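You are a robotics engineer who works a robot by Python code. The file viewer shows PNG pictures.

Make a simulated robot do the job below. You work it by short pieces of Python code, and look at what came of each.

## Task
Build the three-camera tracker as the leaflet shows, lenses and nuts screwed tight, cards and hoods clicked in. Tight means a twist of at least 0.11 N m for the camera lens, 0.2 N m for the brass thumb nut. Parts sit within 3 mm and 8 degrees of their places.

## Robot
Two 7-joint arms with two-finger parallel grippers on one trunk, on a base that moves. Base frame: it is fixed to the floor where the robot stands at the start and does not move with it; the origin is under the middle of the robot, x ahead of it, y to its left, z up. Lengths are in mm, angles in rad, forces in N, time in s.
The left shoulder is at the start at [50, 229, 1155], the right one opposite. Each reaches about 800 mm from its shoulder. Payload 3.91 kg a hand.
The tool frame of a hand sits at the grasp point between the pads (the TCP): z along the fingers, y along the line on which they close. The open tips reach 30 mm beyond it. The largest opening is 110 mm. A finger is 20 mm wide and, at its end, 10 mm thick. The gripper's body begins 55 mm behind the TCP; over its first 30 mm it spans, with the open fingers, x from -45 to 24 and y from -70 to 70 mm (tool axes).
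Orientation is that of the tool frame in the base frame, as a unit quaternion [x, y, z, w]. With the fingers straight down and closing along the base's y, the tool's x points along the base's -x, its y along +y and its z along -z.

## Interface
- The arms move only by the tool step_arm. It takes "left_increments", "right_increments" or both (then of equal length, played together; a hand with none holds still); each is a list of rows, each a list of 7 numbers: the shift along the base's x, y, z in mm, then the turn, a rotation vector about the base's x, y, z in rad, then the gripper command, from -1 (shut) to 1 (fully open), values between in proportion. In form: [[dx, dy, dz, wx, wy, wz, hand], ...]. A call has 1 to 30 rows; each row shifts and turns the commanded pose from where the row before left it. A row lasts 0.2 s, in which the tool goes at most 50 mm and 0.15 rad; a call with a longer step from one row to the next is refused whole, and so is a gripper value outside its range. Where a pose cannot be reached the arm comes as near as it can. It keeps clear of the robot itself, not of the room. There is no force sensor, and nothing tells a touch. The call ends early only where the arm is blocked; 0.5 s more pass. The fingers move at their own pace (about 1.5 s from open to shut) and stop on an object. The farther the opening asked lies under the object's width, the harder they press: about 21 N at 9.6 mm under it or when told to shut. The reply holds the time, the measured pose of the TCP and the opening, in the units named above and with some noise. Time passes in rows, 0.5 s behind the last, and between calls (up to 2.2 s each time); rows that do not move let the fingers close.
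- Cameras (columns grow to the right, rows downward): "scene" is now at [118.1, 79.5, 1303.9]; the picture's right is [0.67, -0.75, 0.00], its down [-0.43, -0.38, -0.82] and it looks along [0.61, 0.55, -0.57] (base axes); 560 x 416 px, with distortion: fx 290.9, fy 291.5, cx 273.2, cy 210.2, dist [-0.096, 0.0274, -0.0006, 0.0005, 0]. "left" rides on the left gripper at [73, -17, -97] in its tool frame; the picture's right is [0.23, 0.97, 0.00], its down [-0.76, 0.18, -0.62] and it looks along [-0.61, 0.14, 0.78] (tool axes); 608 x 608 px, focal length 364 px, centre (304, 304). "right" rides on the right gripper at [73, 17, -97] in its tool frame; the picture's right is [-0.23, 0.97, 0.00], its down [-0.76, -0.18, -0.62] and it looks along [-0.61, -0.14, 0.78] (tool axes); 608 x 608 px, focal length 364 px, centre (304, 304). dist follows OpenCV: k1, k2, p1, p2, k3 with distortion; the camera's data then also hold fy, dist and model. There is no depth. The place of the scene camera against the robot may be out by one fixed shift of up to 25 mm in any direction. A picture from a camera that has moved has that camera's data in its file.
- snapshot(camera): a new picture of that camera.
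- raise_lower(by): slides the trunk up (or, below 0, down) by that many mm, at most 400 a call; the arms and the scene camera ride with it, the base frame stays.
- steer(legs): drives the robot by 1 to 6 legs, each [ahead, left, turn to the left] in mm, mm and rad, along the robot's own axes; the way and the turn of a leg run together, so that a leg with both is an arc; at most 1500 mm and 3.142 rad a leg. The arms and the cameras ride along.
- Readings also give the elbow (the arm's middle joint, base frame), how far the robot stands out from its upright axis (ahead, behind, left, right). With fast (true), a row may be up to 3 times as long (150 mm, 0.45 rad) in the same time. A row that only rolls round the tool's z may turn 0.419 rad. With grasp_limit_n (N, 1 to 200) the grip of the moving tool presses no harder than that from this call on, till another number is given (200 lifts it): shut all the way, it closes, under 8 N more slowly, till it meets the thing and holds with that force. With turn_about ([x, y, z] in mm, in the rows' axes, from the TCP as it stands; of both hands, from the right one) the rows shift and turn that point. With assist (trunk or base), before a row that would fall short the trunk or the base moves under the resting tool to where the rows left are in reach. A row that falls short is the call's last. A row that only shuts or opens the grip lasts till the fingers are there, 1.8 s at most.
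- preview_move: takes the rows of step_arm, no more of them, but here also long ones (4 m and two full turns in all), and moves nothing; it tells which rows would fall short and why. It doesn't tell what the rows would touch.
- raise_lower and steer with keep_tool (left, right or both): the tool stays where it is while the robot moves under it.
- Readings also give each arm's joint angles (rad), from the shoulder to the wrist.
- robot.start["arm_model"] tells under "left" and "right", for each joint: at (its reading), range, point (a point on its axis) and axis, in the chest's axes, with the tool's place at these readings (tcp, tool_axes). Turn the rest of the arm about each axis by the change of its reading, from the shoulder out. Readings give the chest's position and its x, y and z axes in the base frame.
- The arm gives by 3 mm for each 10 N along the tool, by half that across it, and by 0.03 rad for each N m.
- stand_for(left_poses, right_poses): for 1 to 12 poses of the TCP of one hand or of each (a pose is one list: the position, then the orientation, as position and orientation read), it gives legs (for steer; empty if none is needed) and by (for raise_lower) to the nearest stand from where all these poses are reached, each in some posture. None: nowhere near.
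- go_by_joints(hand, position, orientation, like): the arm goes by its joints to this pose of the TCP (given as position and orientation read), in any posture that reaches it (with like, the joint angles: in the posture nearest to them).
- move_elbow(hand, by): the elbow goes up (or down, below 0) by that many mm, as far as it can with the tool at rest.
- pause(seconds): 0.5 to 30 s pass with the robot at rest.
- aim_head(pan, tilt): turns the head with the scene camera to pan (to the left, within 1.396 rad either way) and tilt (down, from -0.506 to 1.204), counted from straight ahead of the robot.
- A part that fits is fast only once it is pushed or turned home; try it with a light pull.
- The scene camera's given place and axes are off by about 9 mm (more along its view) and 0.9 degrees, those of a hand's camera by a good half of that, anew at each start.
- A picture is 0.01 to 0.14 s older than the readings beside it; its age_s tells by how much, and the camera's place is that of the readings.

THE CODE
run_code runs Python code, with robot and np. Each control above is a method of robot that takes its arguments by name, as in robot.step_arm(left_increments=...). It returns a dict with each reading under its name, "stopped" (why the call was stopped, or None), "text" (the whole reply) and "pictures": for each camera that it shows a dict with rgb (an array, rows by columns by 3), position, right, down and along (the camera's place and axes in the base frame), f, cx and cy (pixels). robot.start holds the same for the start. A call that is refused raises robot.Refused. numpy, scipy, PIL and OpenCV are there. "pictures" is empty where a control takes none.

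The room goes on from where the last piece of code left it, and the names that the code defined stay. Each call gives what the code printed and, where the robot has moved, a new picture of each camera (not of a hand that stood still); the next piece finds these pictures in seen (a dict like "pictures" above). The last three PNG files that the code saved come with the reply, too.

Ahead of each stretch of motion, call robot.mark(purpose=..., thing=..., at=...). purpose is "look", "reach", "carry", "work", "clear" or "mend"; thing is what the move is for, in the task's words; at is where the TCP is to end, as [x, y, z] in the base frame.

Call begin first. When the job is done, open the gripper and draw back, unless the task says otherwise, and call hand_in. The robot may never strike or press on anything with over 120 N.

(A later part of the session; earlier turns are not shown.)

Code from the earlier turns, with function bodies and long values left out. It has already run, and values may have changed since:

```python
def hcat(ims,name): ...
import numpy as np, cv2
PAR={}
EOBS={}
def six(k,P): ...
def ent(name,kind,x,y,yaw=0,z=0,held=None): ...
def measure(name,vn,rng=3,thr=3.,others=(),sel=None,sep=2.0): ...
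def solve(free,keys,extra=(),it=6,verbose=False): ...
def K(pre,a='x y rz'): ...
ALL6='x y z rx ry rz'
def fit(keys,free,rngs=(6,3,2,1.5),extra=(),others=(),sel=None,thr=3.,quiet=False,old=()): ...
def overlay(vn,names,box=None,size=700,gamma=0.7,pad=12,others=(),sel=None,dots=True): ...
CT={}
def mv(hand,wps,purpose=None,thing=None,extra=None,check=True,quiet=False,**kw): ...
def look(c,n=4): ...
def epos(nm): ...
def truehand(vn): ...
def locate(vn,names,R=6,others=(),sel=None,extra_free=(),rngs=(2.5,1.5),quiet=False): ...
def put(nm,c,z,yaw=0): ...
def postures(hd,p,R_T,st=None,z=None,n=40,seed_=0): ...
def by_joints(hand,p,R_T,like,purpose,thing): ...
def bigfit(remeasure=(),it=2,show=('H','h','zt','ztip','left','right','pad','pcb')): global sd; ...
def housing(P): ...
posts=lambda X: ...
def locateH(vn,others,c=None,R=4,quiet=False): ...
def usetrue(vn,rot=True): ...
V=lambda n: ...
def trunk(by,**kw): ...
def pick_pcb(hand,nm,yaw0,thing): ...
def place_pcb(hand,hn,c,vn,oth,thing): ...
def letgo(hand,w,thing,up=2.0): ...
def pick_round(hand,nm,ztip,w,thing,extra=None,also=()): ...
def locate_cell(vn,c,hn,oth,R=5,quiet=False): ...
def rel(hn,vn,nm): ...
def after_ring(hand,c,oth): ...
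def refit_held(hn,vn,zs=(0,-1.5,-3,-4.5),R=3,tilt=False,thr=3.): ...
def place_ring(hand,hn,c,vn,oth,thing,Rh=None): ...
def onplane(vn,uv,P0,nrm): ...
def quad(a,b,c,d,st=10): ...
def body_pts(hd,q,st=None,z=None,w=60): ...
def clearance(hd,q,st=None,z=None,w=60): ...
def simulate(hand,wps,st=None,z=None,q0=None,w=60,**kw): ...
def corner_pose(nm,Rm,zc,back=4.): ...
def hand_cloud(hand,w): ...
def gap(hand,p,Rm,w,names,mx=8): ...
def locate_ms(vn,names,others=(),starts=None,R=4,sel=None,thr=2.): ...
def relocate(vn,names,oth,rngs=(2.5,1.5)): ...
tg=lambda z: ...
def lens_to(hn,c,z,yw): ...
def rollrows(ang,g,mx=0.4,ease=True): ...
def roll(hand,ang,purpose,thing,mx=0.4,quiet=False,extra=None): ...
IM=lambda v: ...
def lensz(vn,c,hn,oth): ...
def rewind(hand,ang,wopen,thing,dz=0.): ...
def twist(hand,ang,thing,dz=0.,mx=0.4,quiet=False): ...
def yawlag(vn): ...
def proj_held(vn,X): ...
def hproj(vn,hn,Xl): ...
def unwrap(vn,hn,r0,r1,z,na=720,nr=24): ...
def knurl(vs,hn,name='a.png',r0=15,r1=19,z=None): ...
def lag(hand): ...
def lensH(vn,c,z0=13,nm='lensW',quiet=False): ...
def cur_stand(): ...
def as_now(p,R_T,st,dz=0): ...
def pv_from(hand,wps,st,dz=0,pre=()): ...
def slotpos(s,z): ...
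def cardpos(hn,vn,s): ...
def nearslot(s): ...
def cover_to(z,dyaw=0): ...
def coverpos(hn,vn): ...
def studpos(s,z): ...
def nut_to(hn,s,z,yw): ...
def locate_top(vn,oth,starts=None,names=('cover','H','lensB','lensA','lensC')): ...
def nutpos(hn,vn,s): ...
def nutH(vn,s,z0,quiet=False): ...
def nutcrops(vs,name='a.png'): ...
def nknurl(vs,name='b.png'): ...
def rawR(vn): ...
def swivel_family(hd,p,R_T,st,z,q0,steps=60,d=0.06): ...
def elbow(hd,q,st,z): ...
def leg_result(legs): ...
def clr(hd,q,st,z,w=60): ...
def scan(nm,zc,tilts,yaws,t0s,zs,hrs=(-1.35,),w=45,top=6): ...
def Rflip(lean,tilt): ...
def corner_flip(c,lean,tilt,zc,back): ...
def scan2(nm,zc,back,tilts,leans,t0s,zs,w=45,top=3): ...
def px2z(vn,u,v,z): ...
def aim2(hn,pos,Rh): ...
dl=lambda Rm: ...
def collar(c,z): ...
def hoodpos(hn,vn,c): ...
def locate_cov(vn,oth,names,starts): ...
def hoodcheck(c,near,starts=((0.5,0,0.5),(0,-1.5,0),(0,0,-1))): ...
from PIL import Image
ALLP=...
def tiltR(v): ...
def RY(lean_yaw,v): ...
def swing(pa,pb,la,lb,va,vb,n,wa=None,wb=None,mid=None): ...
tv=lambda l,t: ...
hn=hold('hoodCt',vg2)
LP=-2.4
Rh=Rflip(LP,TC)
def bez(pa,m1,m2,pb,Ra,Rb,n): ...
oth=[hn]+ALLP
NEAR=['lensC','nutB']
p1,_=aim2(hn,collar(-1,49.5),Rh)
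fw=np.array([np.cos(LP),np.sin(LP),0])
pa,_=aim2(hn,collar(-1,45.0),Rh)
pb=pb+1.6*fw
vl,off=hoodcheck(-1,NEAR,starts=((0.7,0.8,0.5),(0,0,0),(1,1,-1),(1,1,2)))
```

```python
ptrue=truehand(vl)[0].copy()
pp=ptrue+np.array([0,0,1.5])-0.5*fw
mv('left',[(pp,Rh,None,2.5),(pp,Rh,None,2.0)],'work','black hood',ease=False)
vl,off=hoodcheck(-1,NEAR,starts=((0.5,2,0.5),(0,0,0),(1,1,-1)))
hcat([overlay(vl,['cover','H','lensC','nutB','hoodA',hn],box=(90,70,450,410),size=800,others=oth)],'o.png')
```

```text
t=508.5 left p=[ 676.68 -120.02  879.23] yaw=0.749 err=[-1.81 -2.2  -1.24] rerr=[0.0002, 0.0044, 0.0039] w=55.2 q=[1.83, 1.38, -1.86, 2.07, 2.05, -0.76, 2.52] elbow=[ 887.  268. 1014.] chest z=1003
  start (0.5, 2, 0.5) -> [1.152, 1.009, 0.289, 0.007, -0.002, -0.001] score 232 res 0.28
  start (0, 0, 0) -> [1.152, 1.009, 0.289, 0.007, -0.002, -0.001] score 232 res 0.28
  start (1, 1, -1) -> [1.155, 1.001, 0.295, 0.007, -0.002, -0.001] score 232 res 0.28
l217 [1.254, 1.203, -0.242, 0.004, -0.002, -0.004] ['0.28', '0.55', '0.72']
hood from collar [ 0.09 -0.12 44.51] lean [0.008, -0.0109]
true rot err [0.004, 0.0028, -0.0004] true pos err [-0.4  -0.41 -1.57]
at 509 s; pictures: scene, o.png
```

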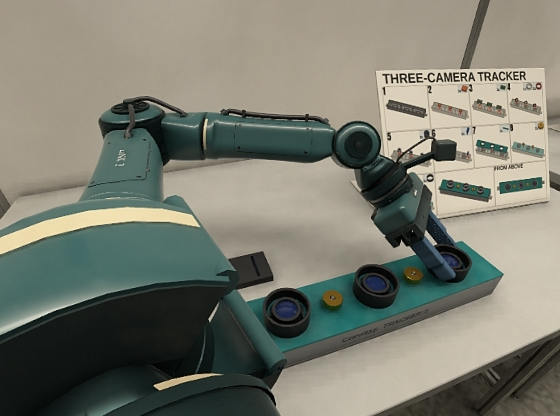

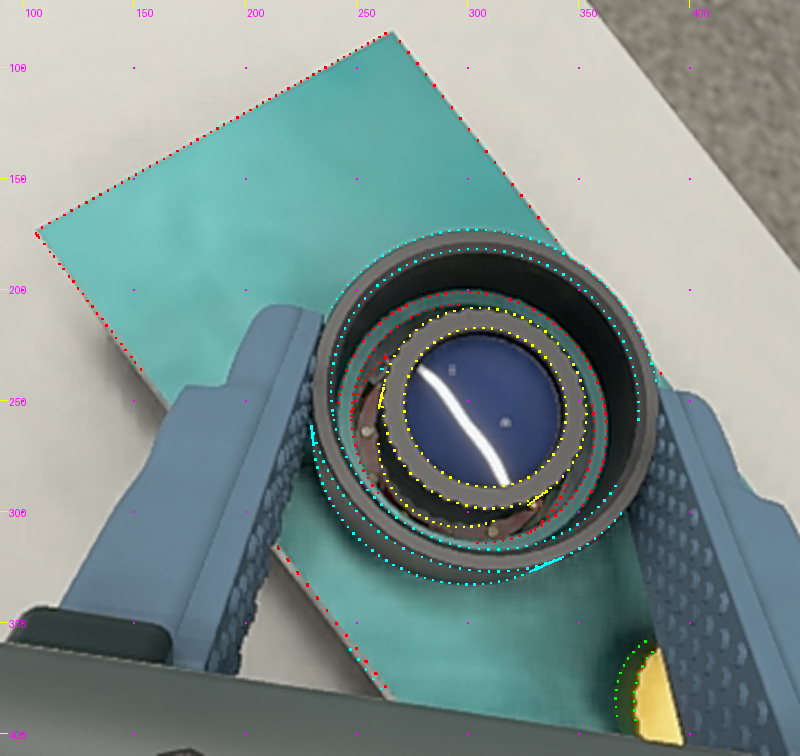

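```python
ent('hoodD','hood',*collar(-1,44.5)[:2],0,44.5); ALLP+=['hoodD']
letgo('left',68,'black hood',up=0)
p0=CT['left'][0].copy()
WD=[(p0+[4,4,30],Rh,None,15),(np.array([730,5,1010.]),Rh,80,35)]
simulate('left',WD,w=80)
mv('left',WD,'clear','black hood')
```

```text
sim end q [ 2.14  1.71 -1.59  2.13  2.27 -1.34  2.59] e 0.000 worst (106, 'body', array([ 679., -117.,  886.])) end: finger 184 wall 296 low upper 122
t=511.4 left p=[ 729.44    2.41 1010.44] yaw=0.745 err=[-0.56 -2.59  0.44] rerr=[-0.0016, 0.0012, 0.0033] w=79.9 q=[2.06, 1.74, -1.53, 2.13, 2.28, -1.34, 2.57] elbow=[868. 368. 988.] chest z=1003
at 511 s; pictures: scene, left
```

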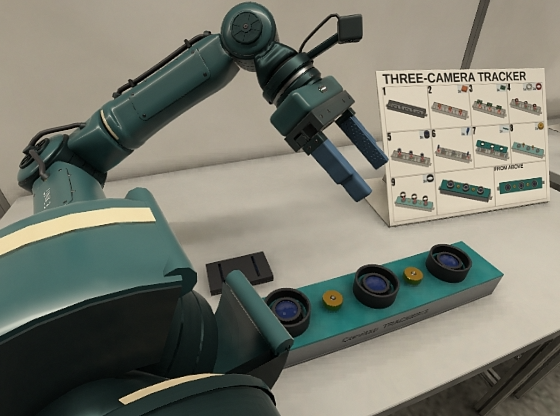

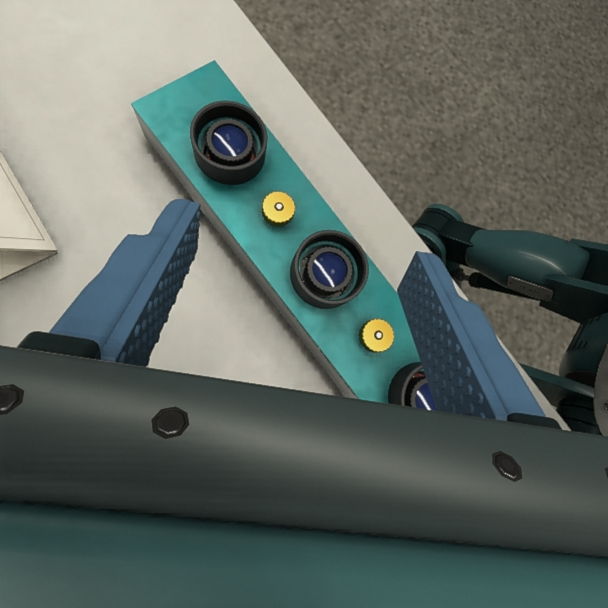

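```python
oth=list(ALLP)
vf=look('left',8)
try:
    locate_top(vf,oth,starts=((0.7,1,0),(0,0,0),(1,1,-1.5),(1,1,1.5)))
    relocate(vf,['cover','H','lensC','lensA','lensB'],oth)
except Exception as e: print('E',e)
for nm in ['hoodD','hoodA','nutA','nutB']:
    a=epos(nm).copy()
    try:
        fit([(nm,vf)],K(nm,'x y z'),rngs=(2,1.5),others=oth,quiet=True)
        print(nm,np.round(epos(nm)-a,2),np.round(epos(nm)-[0,0,PAR['zt']],1))
    except Exception as e: print(nm,'E',e)
hcat([overlay(vf,['cover','H','lensC','lensA','lensB','nutA','nutB','hoodA','hoodB','hoodD'],box=(110,40,470,420),size=1000,others=oth)],'o.png')
ims=[robot.snapshot(camera='scene')['pictures']['scene']['rgb'].astype(float) for _ in range(8)]
m=np.mean(ims,0).astype(np.uint8)
Image.fromarray(m).crop((200,50,560,380)).resize((1260,1155),Image.LANCZOS).save('sc.png')
```

```text
start (0.7, 1, 0) -> [0.111, 1.565, 0.898, 0.004, -0.003, -0.004] score 539 res 0.20
  start (0, 0, 0) -> [0.111, 1.565, 0.898, 0.004, -0.003, -0.004] score 539 res 0.20
  start (1, 1, -1.5) -> [0.111, 1.564, 0.898, 0.004, -0.003, -0.004] score 539 res 0.20
  start (1, 1, 1.5) -> [0.111, 1.565, 0.898, 0.004, -0.003, -0.004] score 539 res 0.20
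l218 [0.111, 1.565, 0.899, 0.004, -0.003, -0.004] ['0.20', '0.31', '0.20', '0.11', '0.15']
hoodD [0.67 1.04 1.32] [ 668.5 -126.3   45.8]
hoodA [1.24 0.26 2.8 ] [669.   -2.2  47.3]
nutA [-1.51  0.93 -4.66] [666.7  61.1  39.4]
nutB [-1.27 -1.17 -4.02] [666.5 -65.9  40.2]
at 511 s; pictures: o.png, sc.png
```

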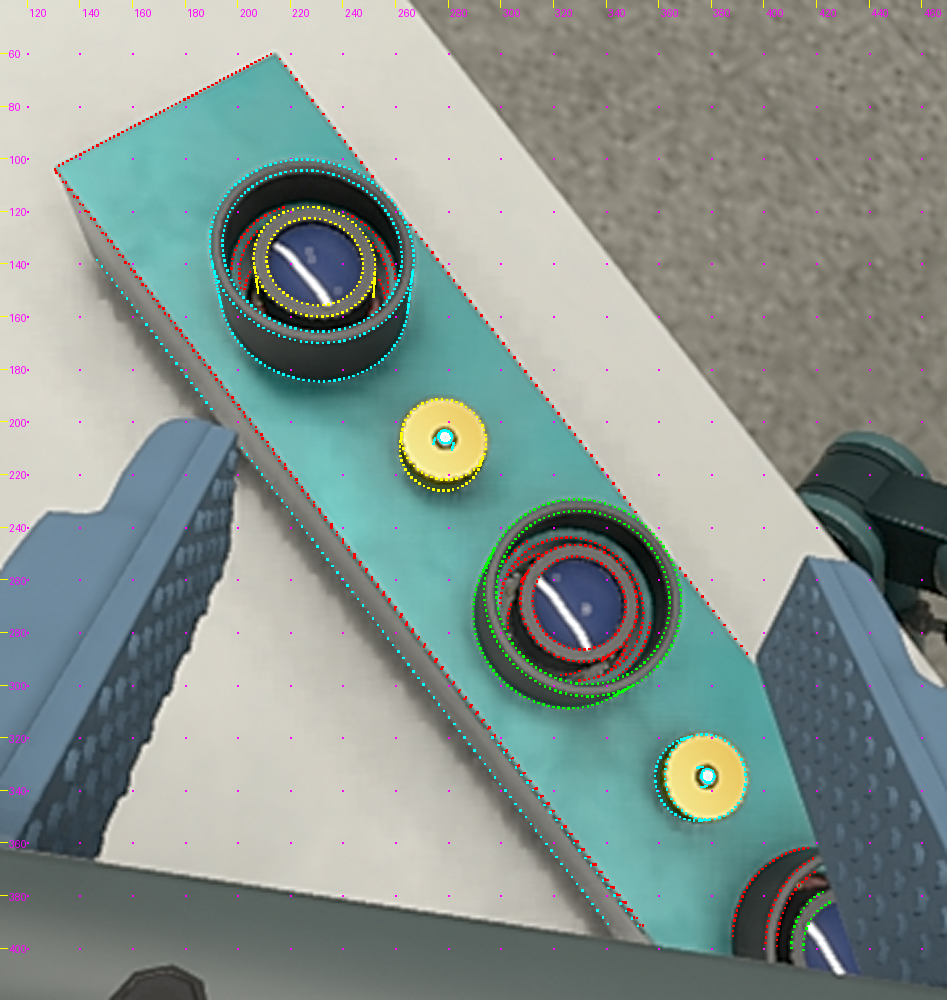

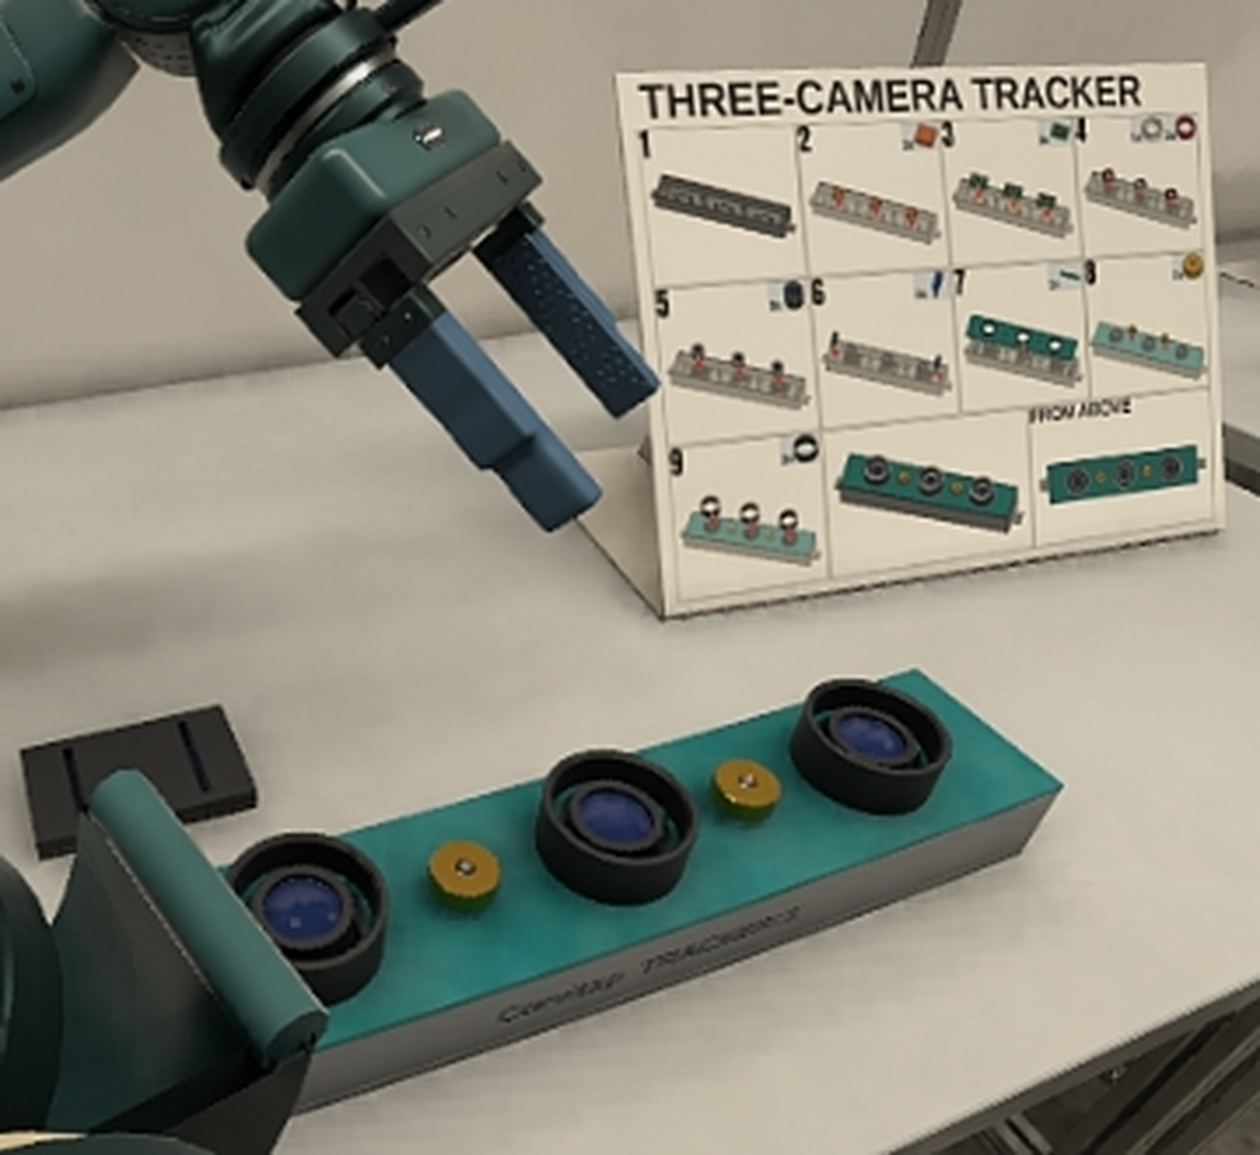

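```python
for nm,c in (('hoodD',-1),('hoodA',0),('hoodB',1)): ent(nm,'hood',*collar(c,44.5)[:2],0,44.5)
ent('nutA','nut',668.24,60.13,0,44.1); ent('nutB','nut',667.74,-64.7,0,44.2)
for k in list(EOBS):
    if k[0] in('hoodD','hoodA','hoodB','nutA','nutB'): EOBS.pop(k)
vsc=look('scene',12)
try:
    locate(vsc,['cover','H'],R=6,others=oth)
except Exception as e: print('E',e)
for nm in ['hoodD','hoodA','hoodB','nutA','nutB']:
    try:
        fit([(nm,vsc)],K(nm,'z'),rngs=(2,1.5,1.2),others=oth,quiet=True)
        print(nm,np.round(epos(nm)-[0,0,PAR['zt']],1))
    except Exception as e: print(nm,'E',e)
hcat([overlay(vsc,['cover','H','nutA','nutB','hoodA','hoodB','hoodD'],box=(250,225,520,385),size=1300,others=oth)],'o.png')
```

```text
s219 shift [ 1.14  0.13 -2.64] [0.0068, 0.0021, 0.0028] sd [0.57 0.6  0.56]

cover/s219:113,0.23 H/s219:199,0.14
hoodD [ 667.8 -127.3   46.6]
hoodA [667.8  -2.5  44.5]
hoodB [667.8 122.4  44.2]
nutA [668.2  60.1  42.5]
nutB [667.7 -64.7  44.3]
at 511 s; pictures: o.png
```

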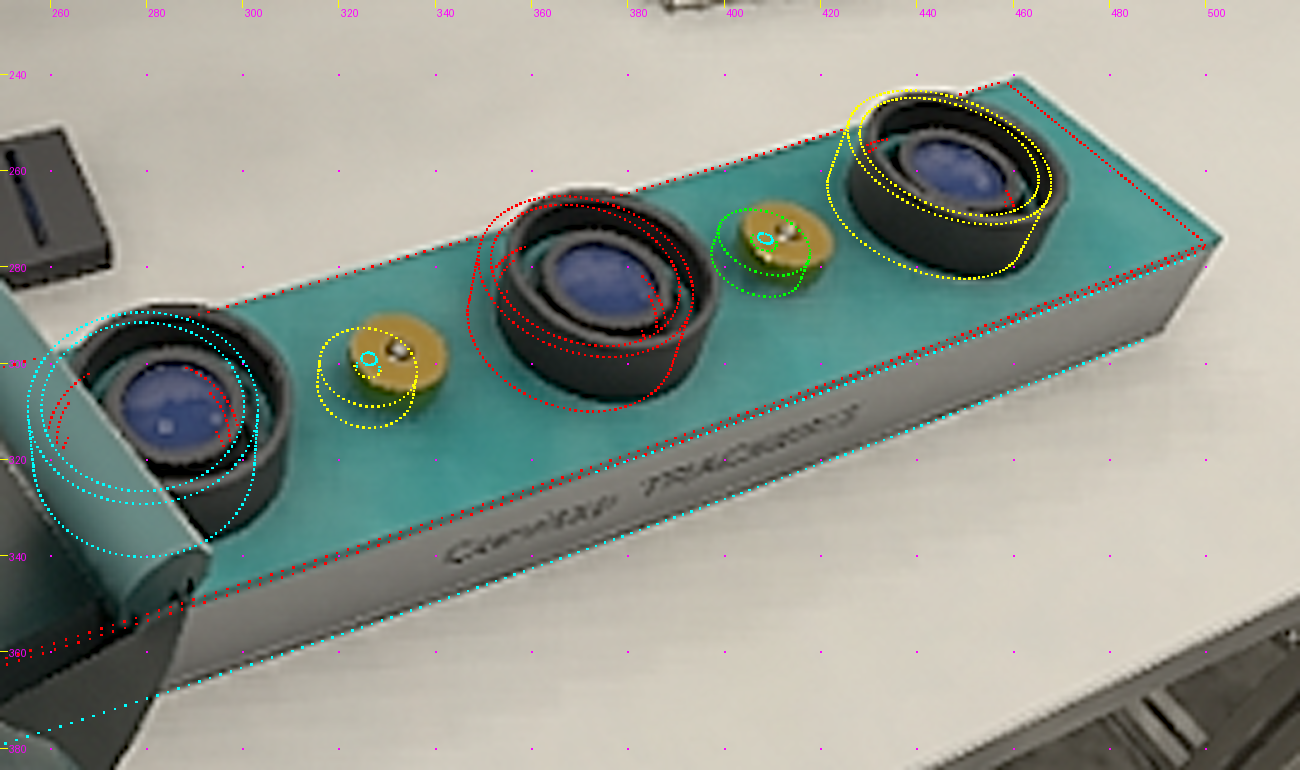

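```python
for nm,c in (('hoodD',-1),('hoodA',0),('hoodB',1)): ent(nm,'hood',*collar(c,44.5)[:2],0,44.5)
ent('nutA','nut',668.24,60.13,0,44.1); ent('nutB','nut',667.74,-64.7,0,44.2)
for k in list(EOBS):
    if k[0] in('hoodD','hoodA','hoodB','nutA','nutB') or k[1]==vsc: EOBS.pop(k)
PAR[vsc+'.y']+=9.0
for rg in (3,2,1.5,1.2):
    for nm in ['cover','H','lensA','lensB','lensC']: measure(nm,vsc,rng=rg,others=oth)
    solve(K(vsc,ALL6),[(nm,vsc) for nm in ['cover','H','lensA','lensB','lensC']],it=3)
print(np.round(six(vsc,PAR),3))
for nm in ['hoodD','hoodA','hoodB','nutA','nutB']:
    fit([(nm,vsc)],K(nm,'z'),rngs=(1.5,1.2,1.2),others=oth,quiet=True)
    print(nm,np.round(epos(nm)-[0,0,PAR['zt']],1))
hcat([overlay(vsc,['cover','H','nutA','nutB','hoodA','hoodB','hoodD'],box=(250,225,520,385),size=1300,others=oth)],'o.png')
```

```text
[-0.75  8.48 -1.91  0.01  0.    0.01]
hoodD [ 667.8 -127.3   42.8]
hoodA [667.8  -2.5  43.5]
hoodB [667.8 122.4  43.5]
nutA [668.2  60.1  44.2]
nutB [667.7 -64.7  44. ]
at 511 s; pictures: o.png
```

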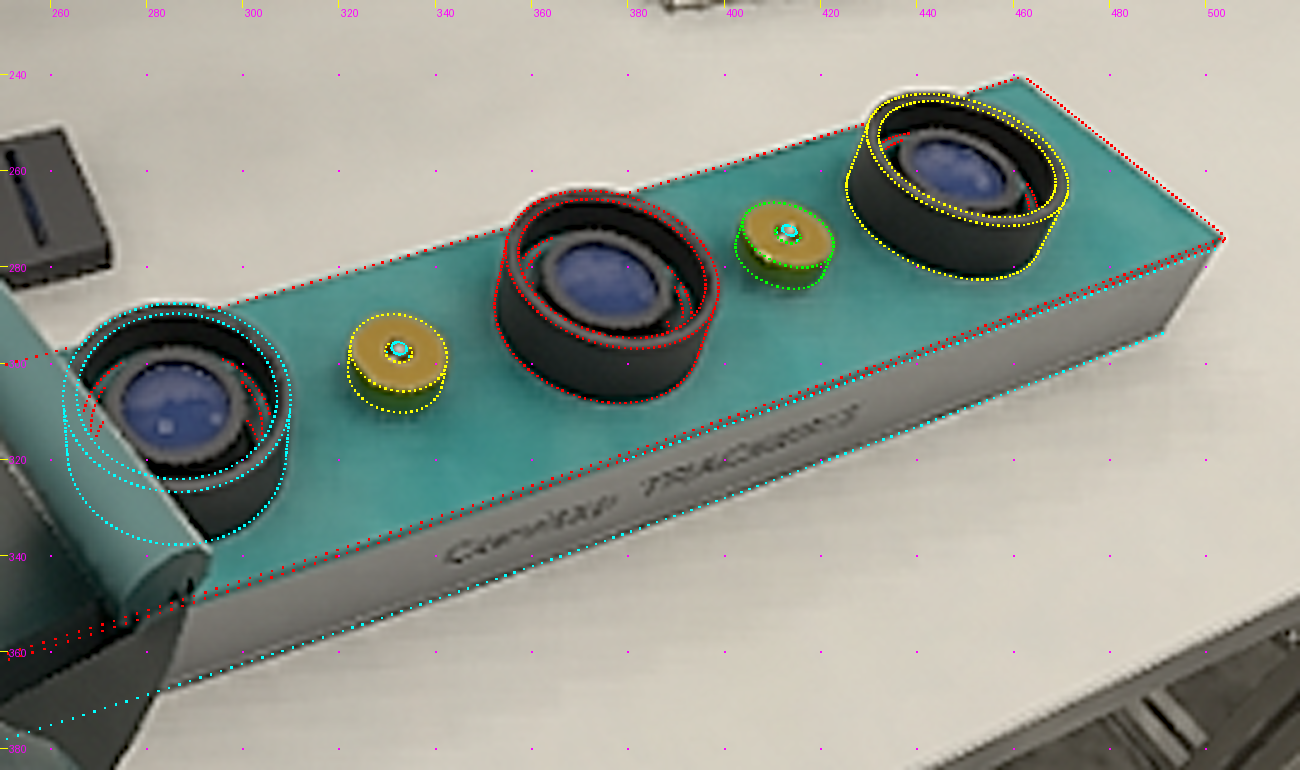

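Request:
hand_in()

```text
Handed in.
```

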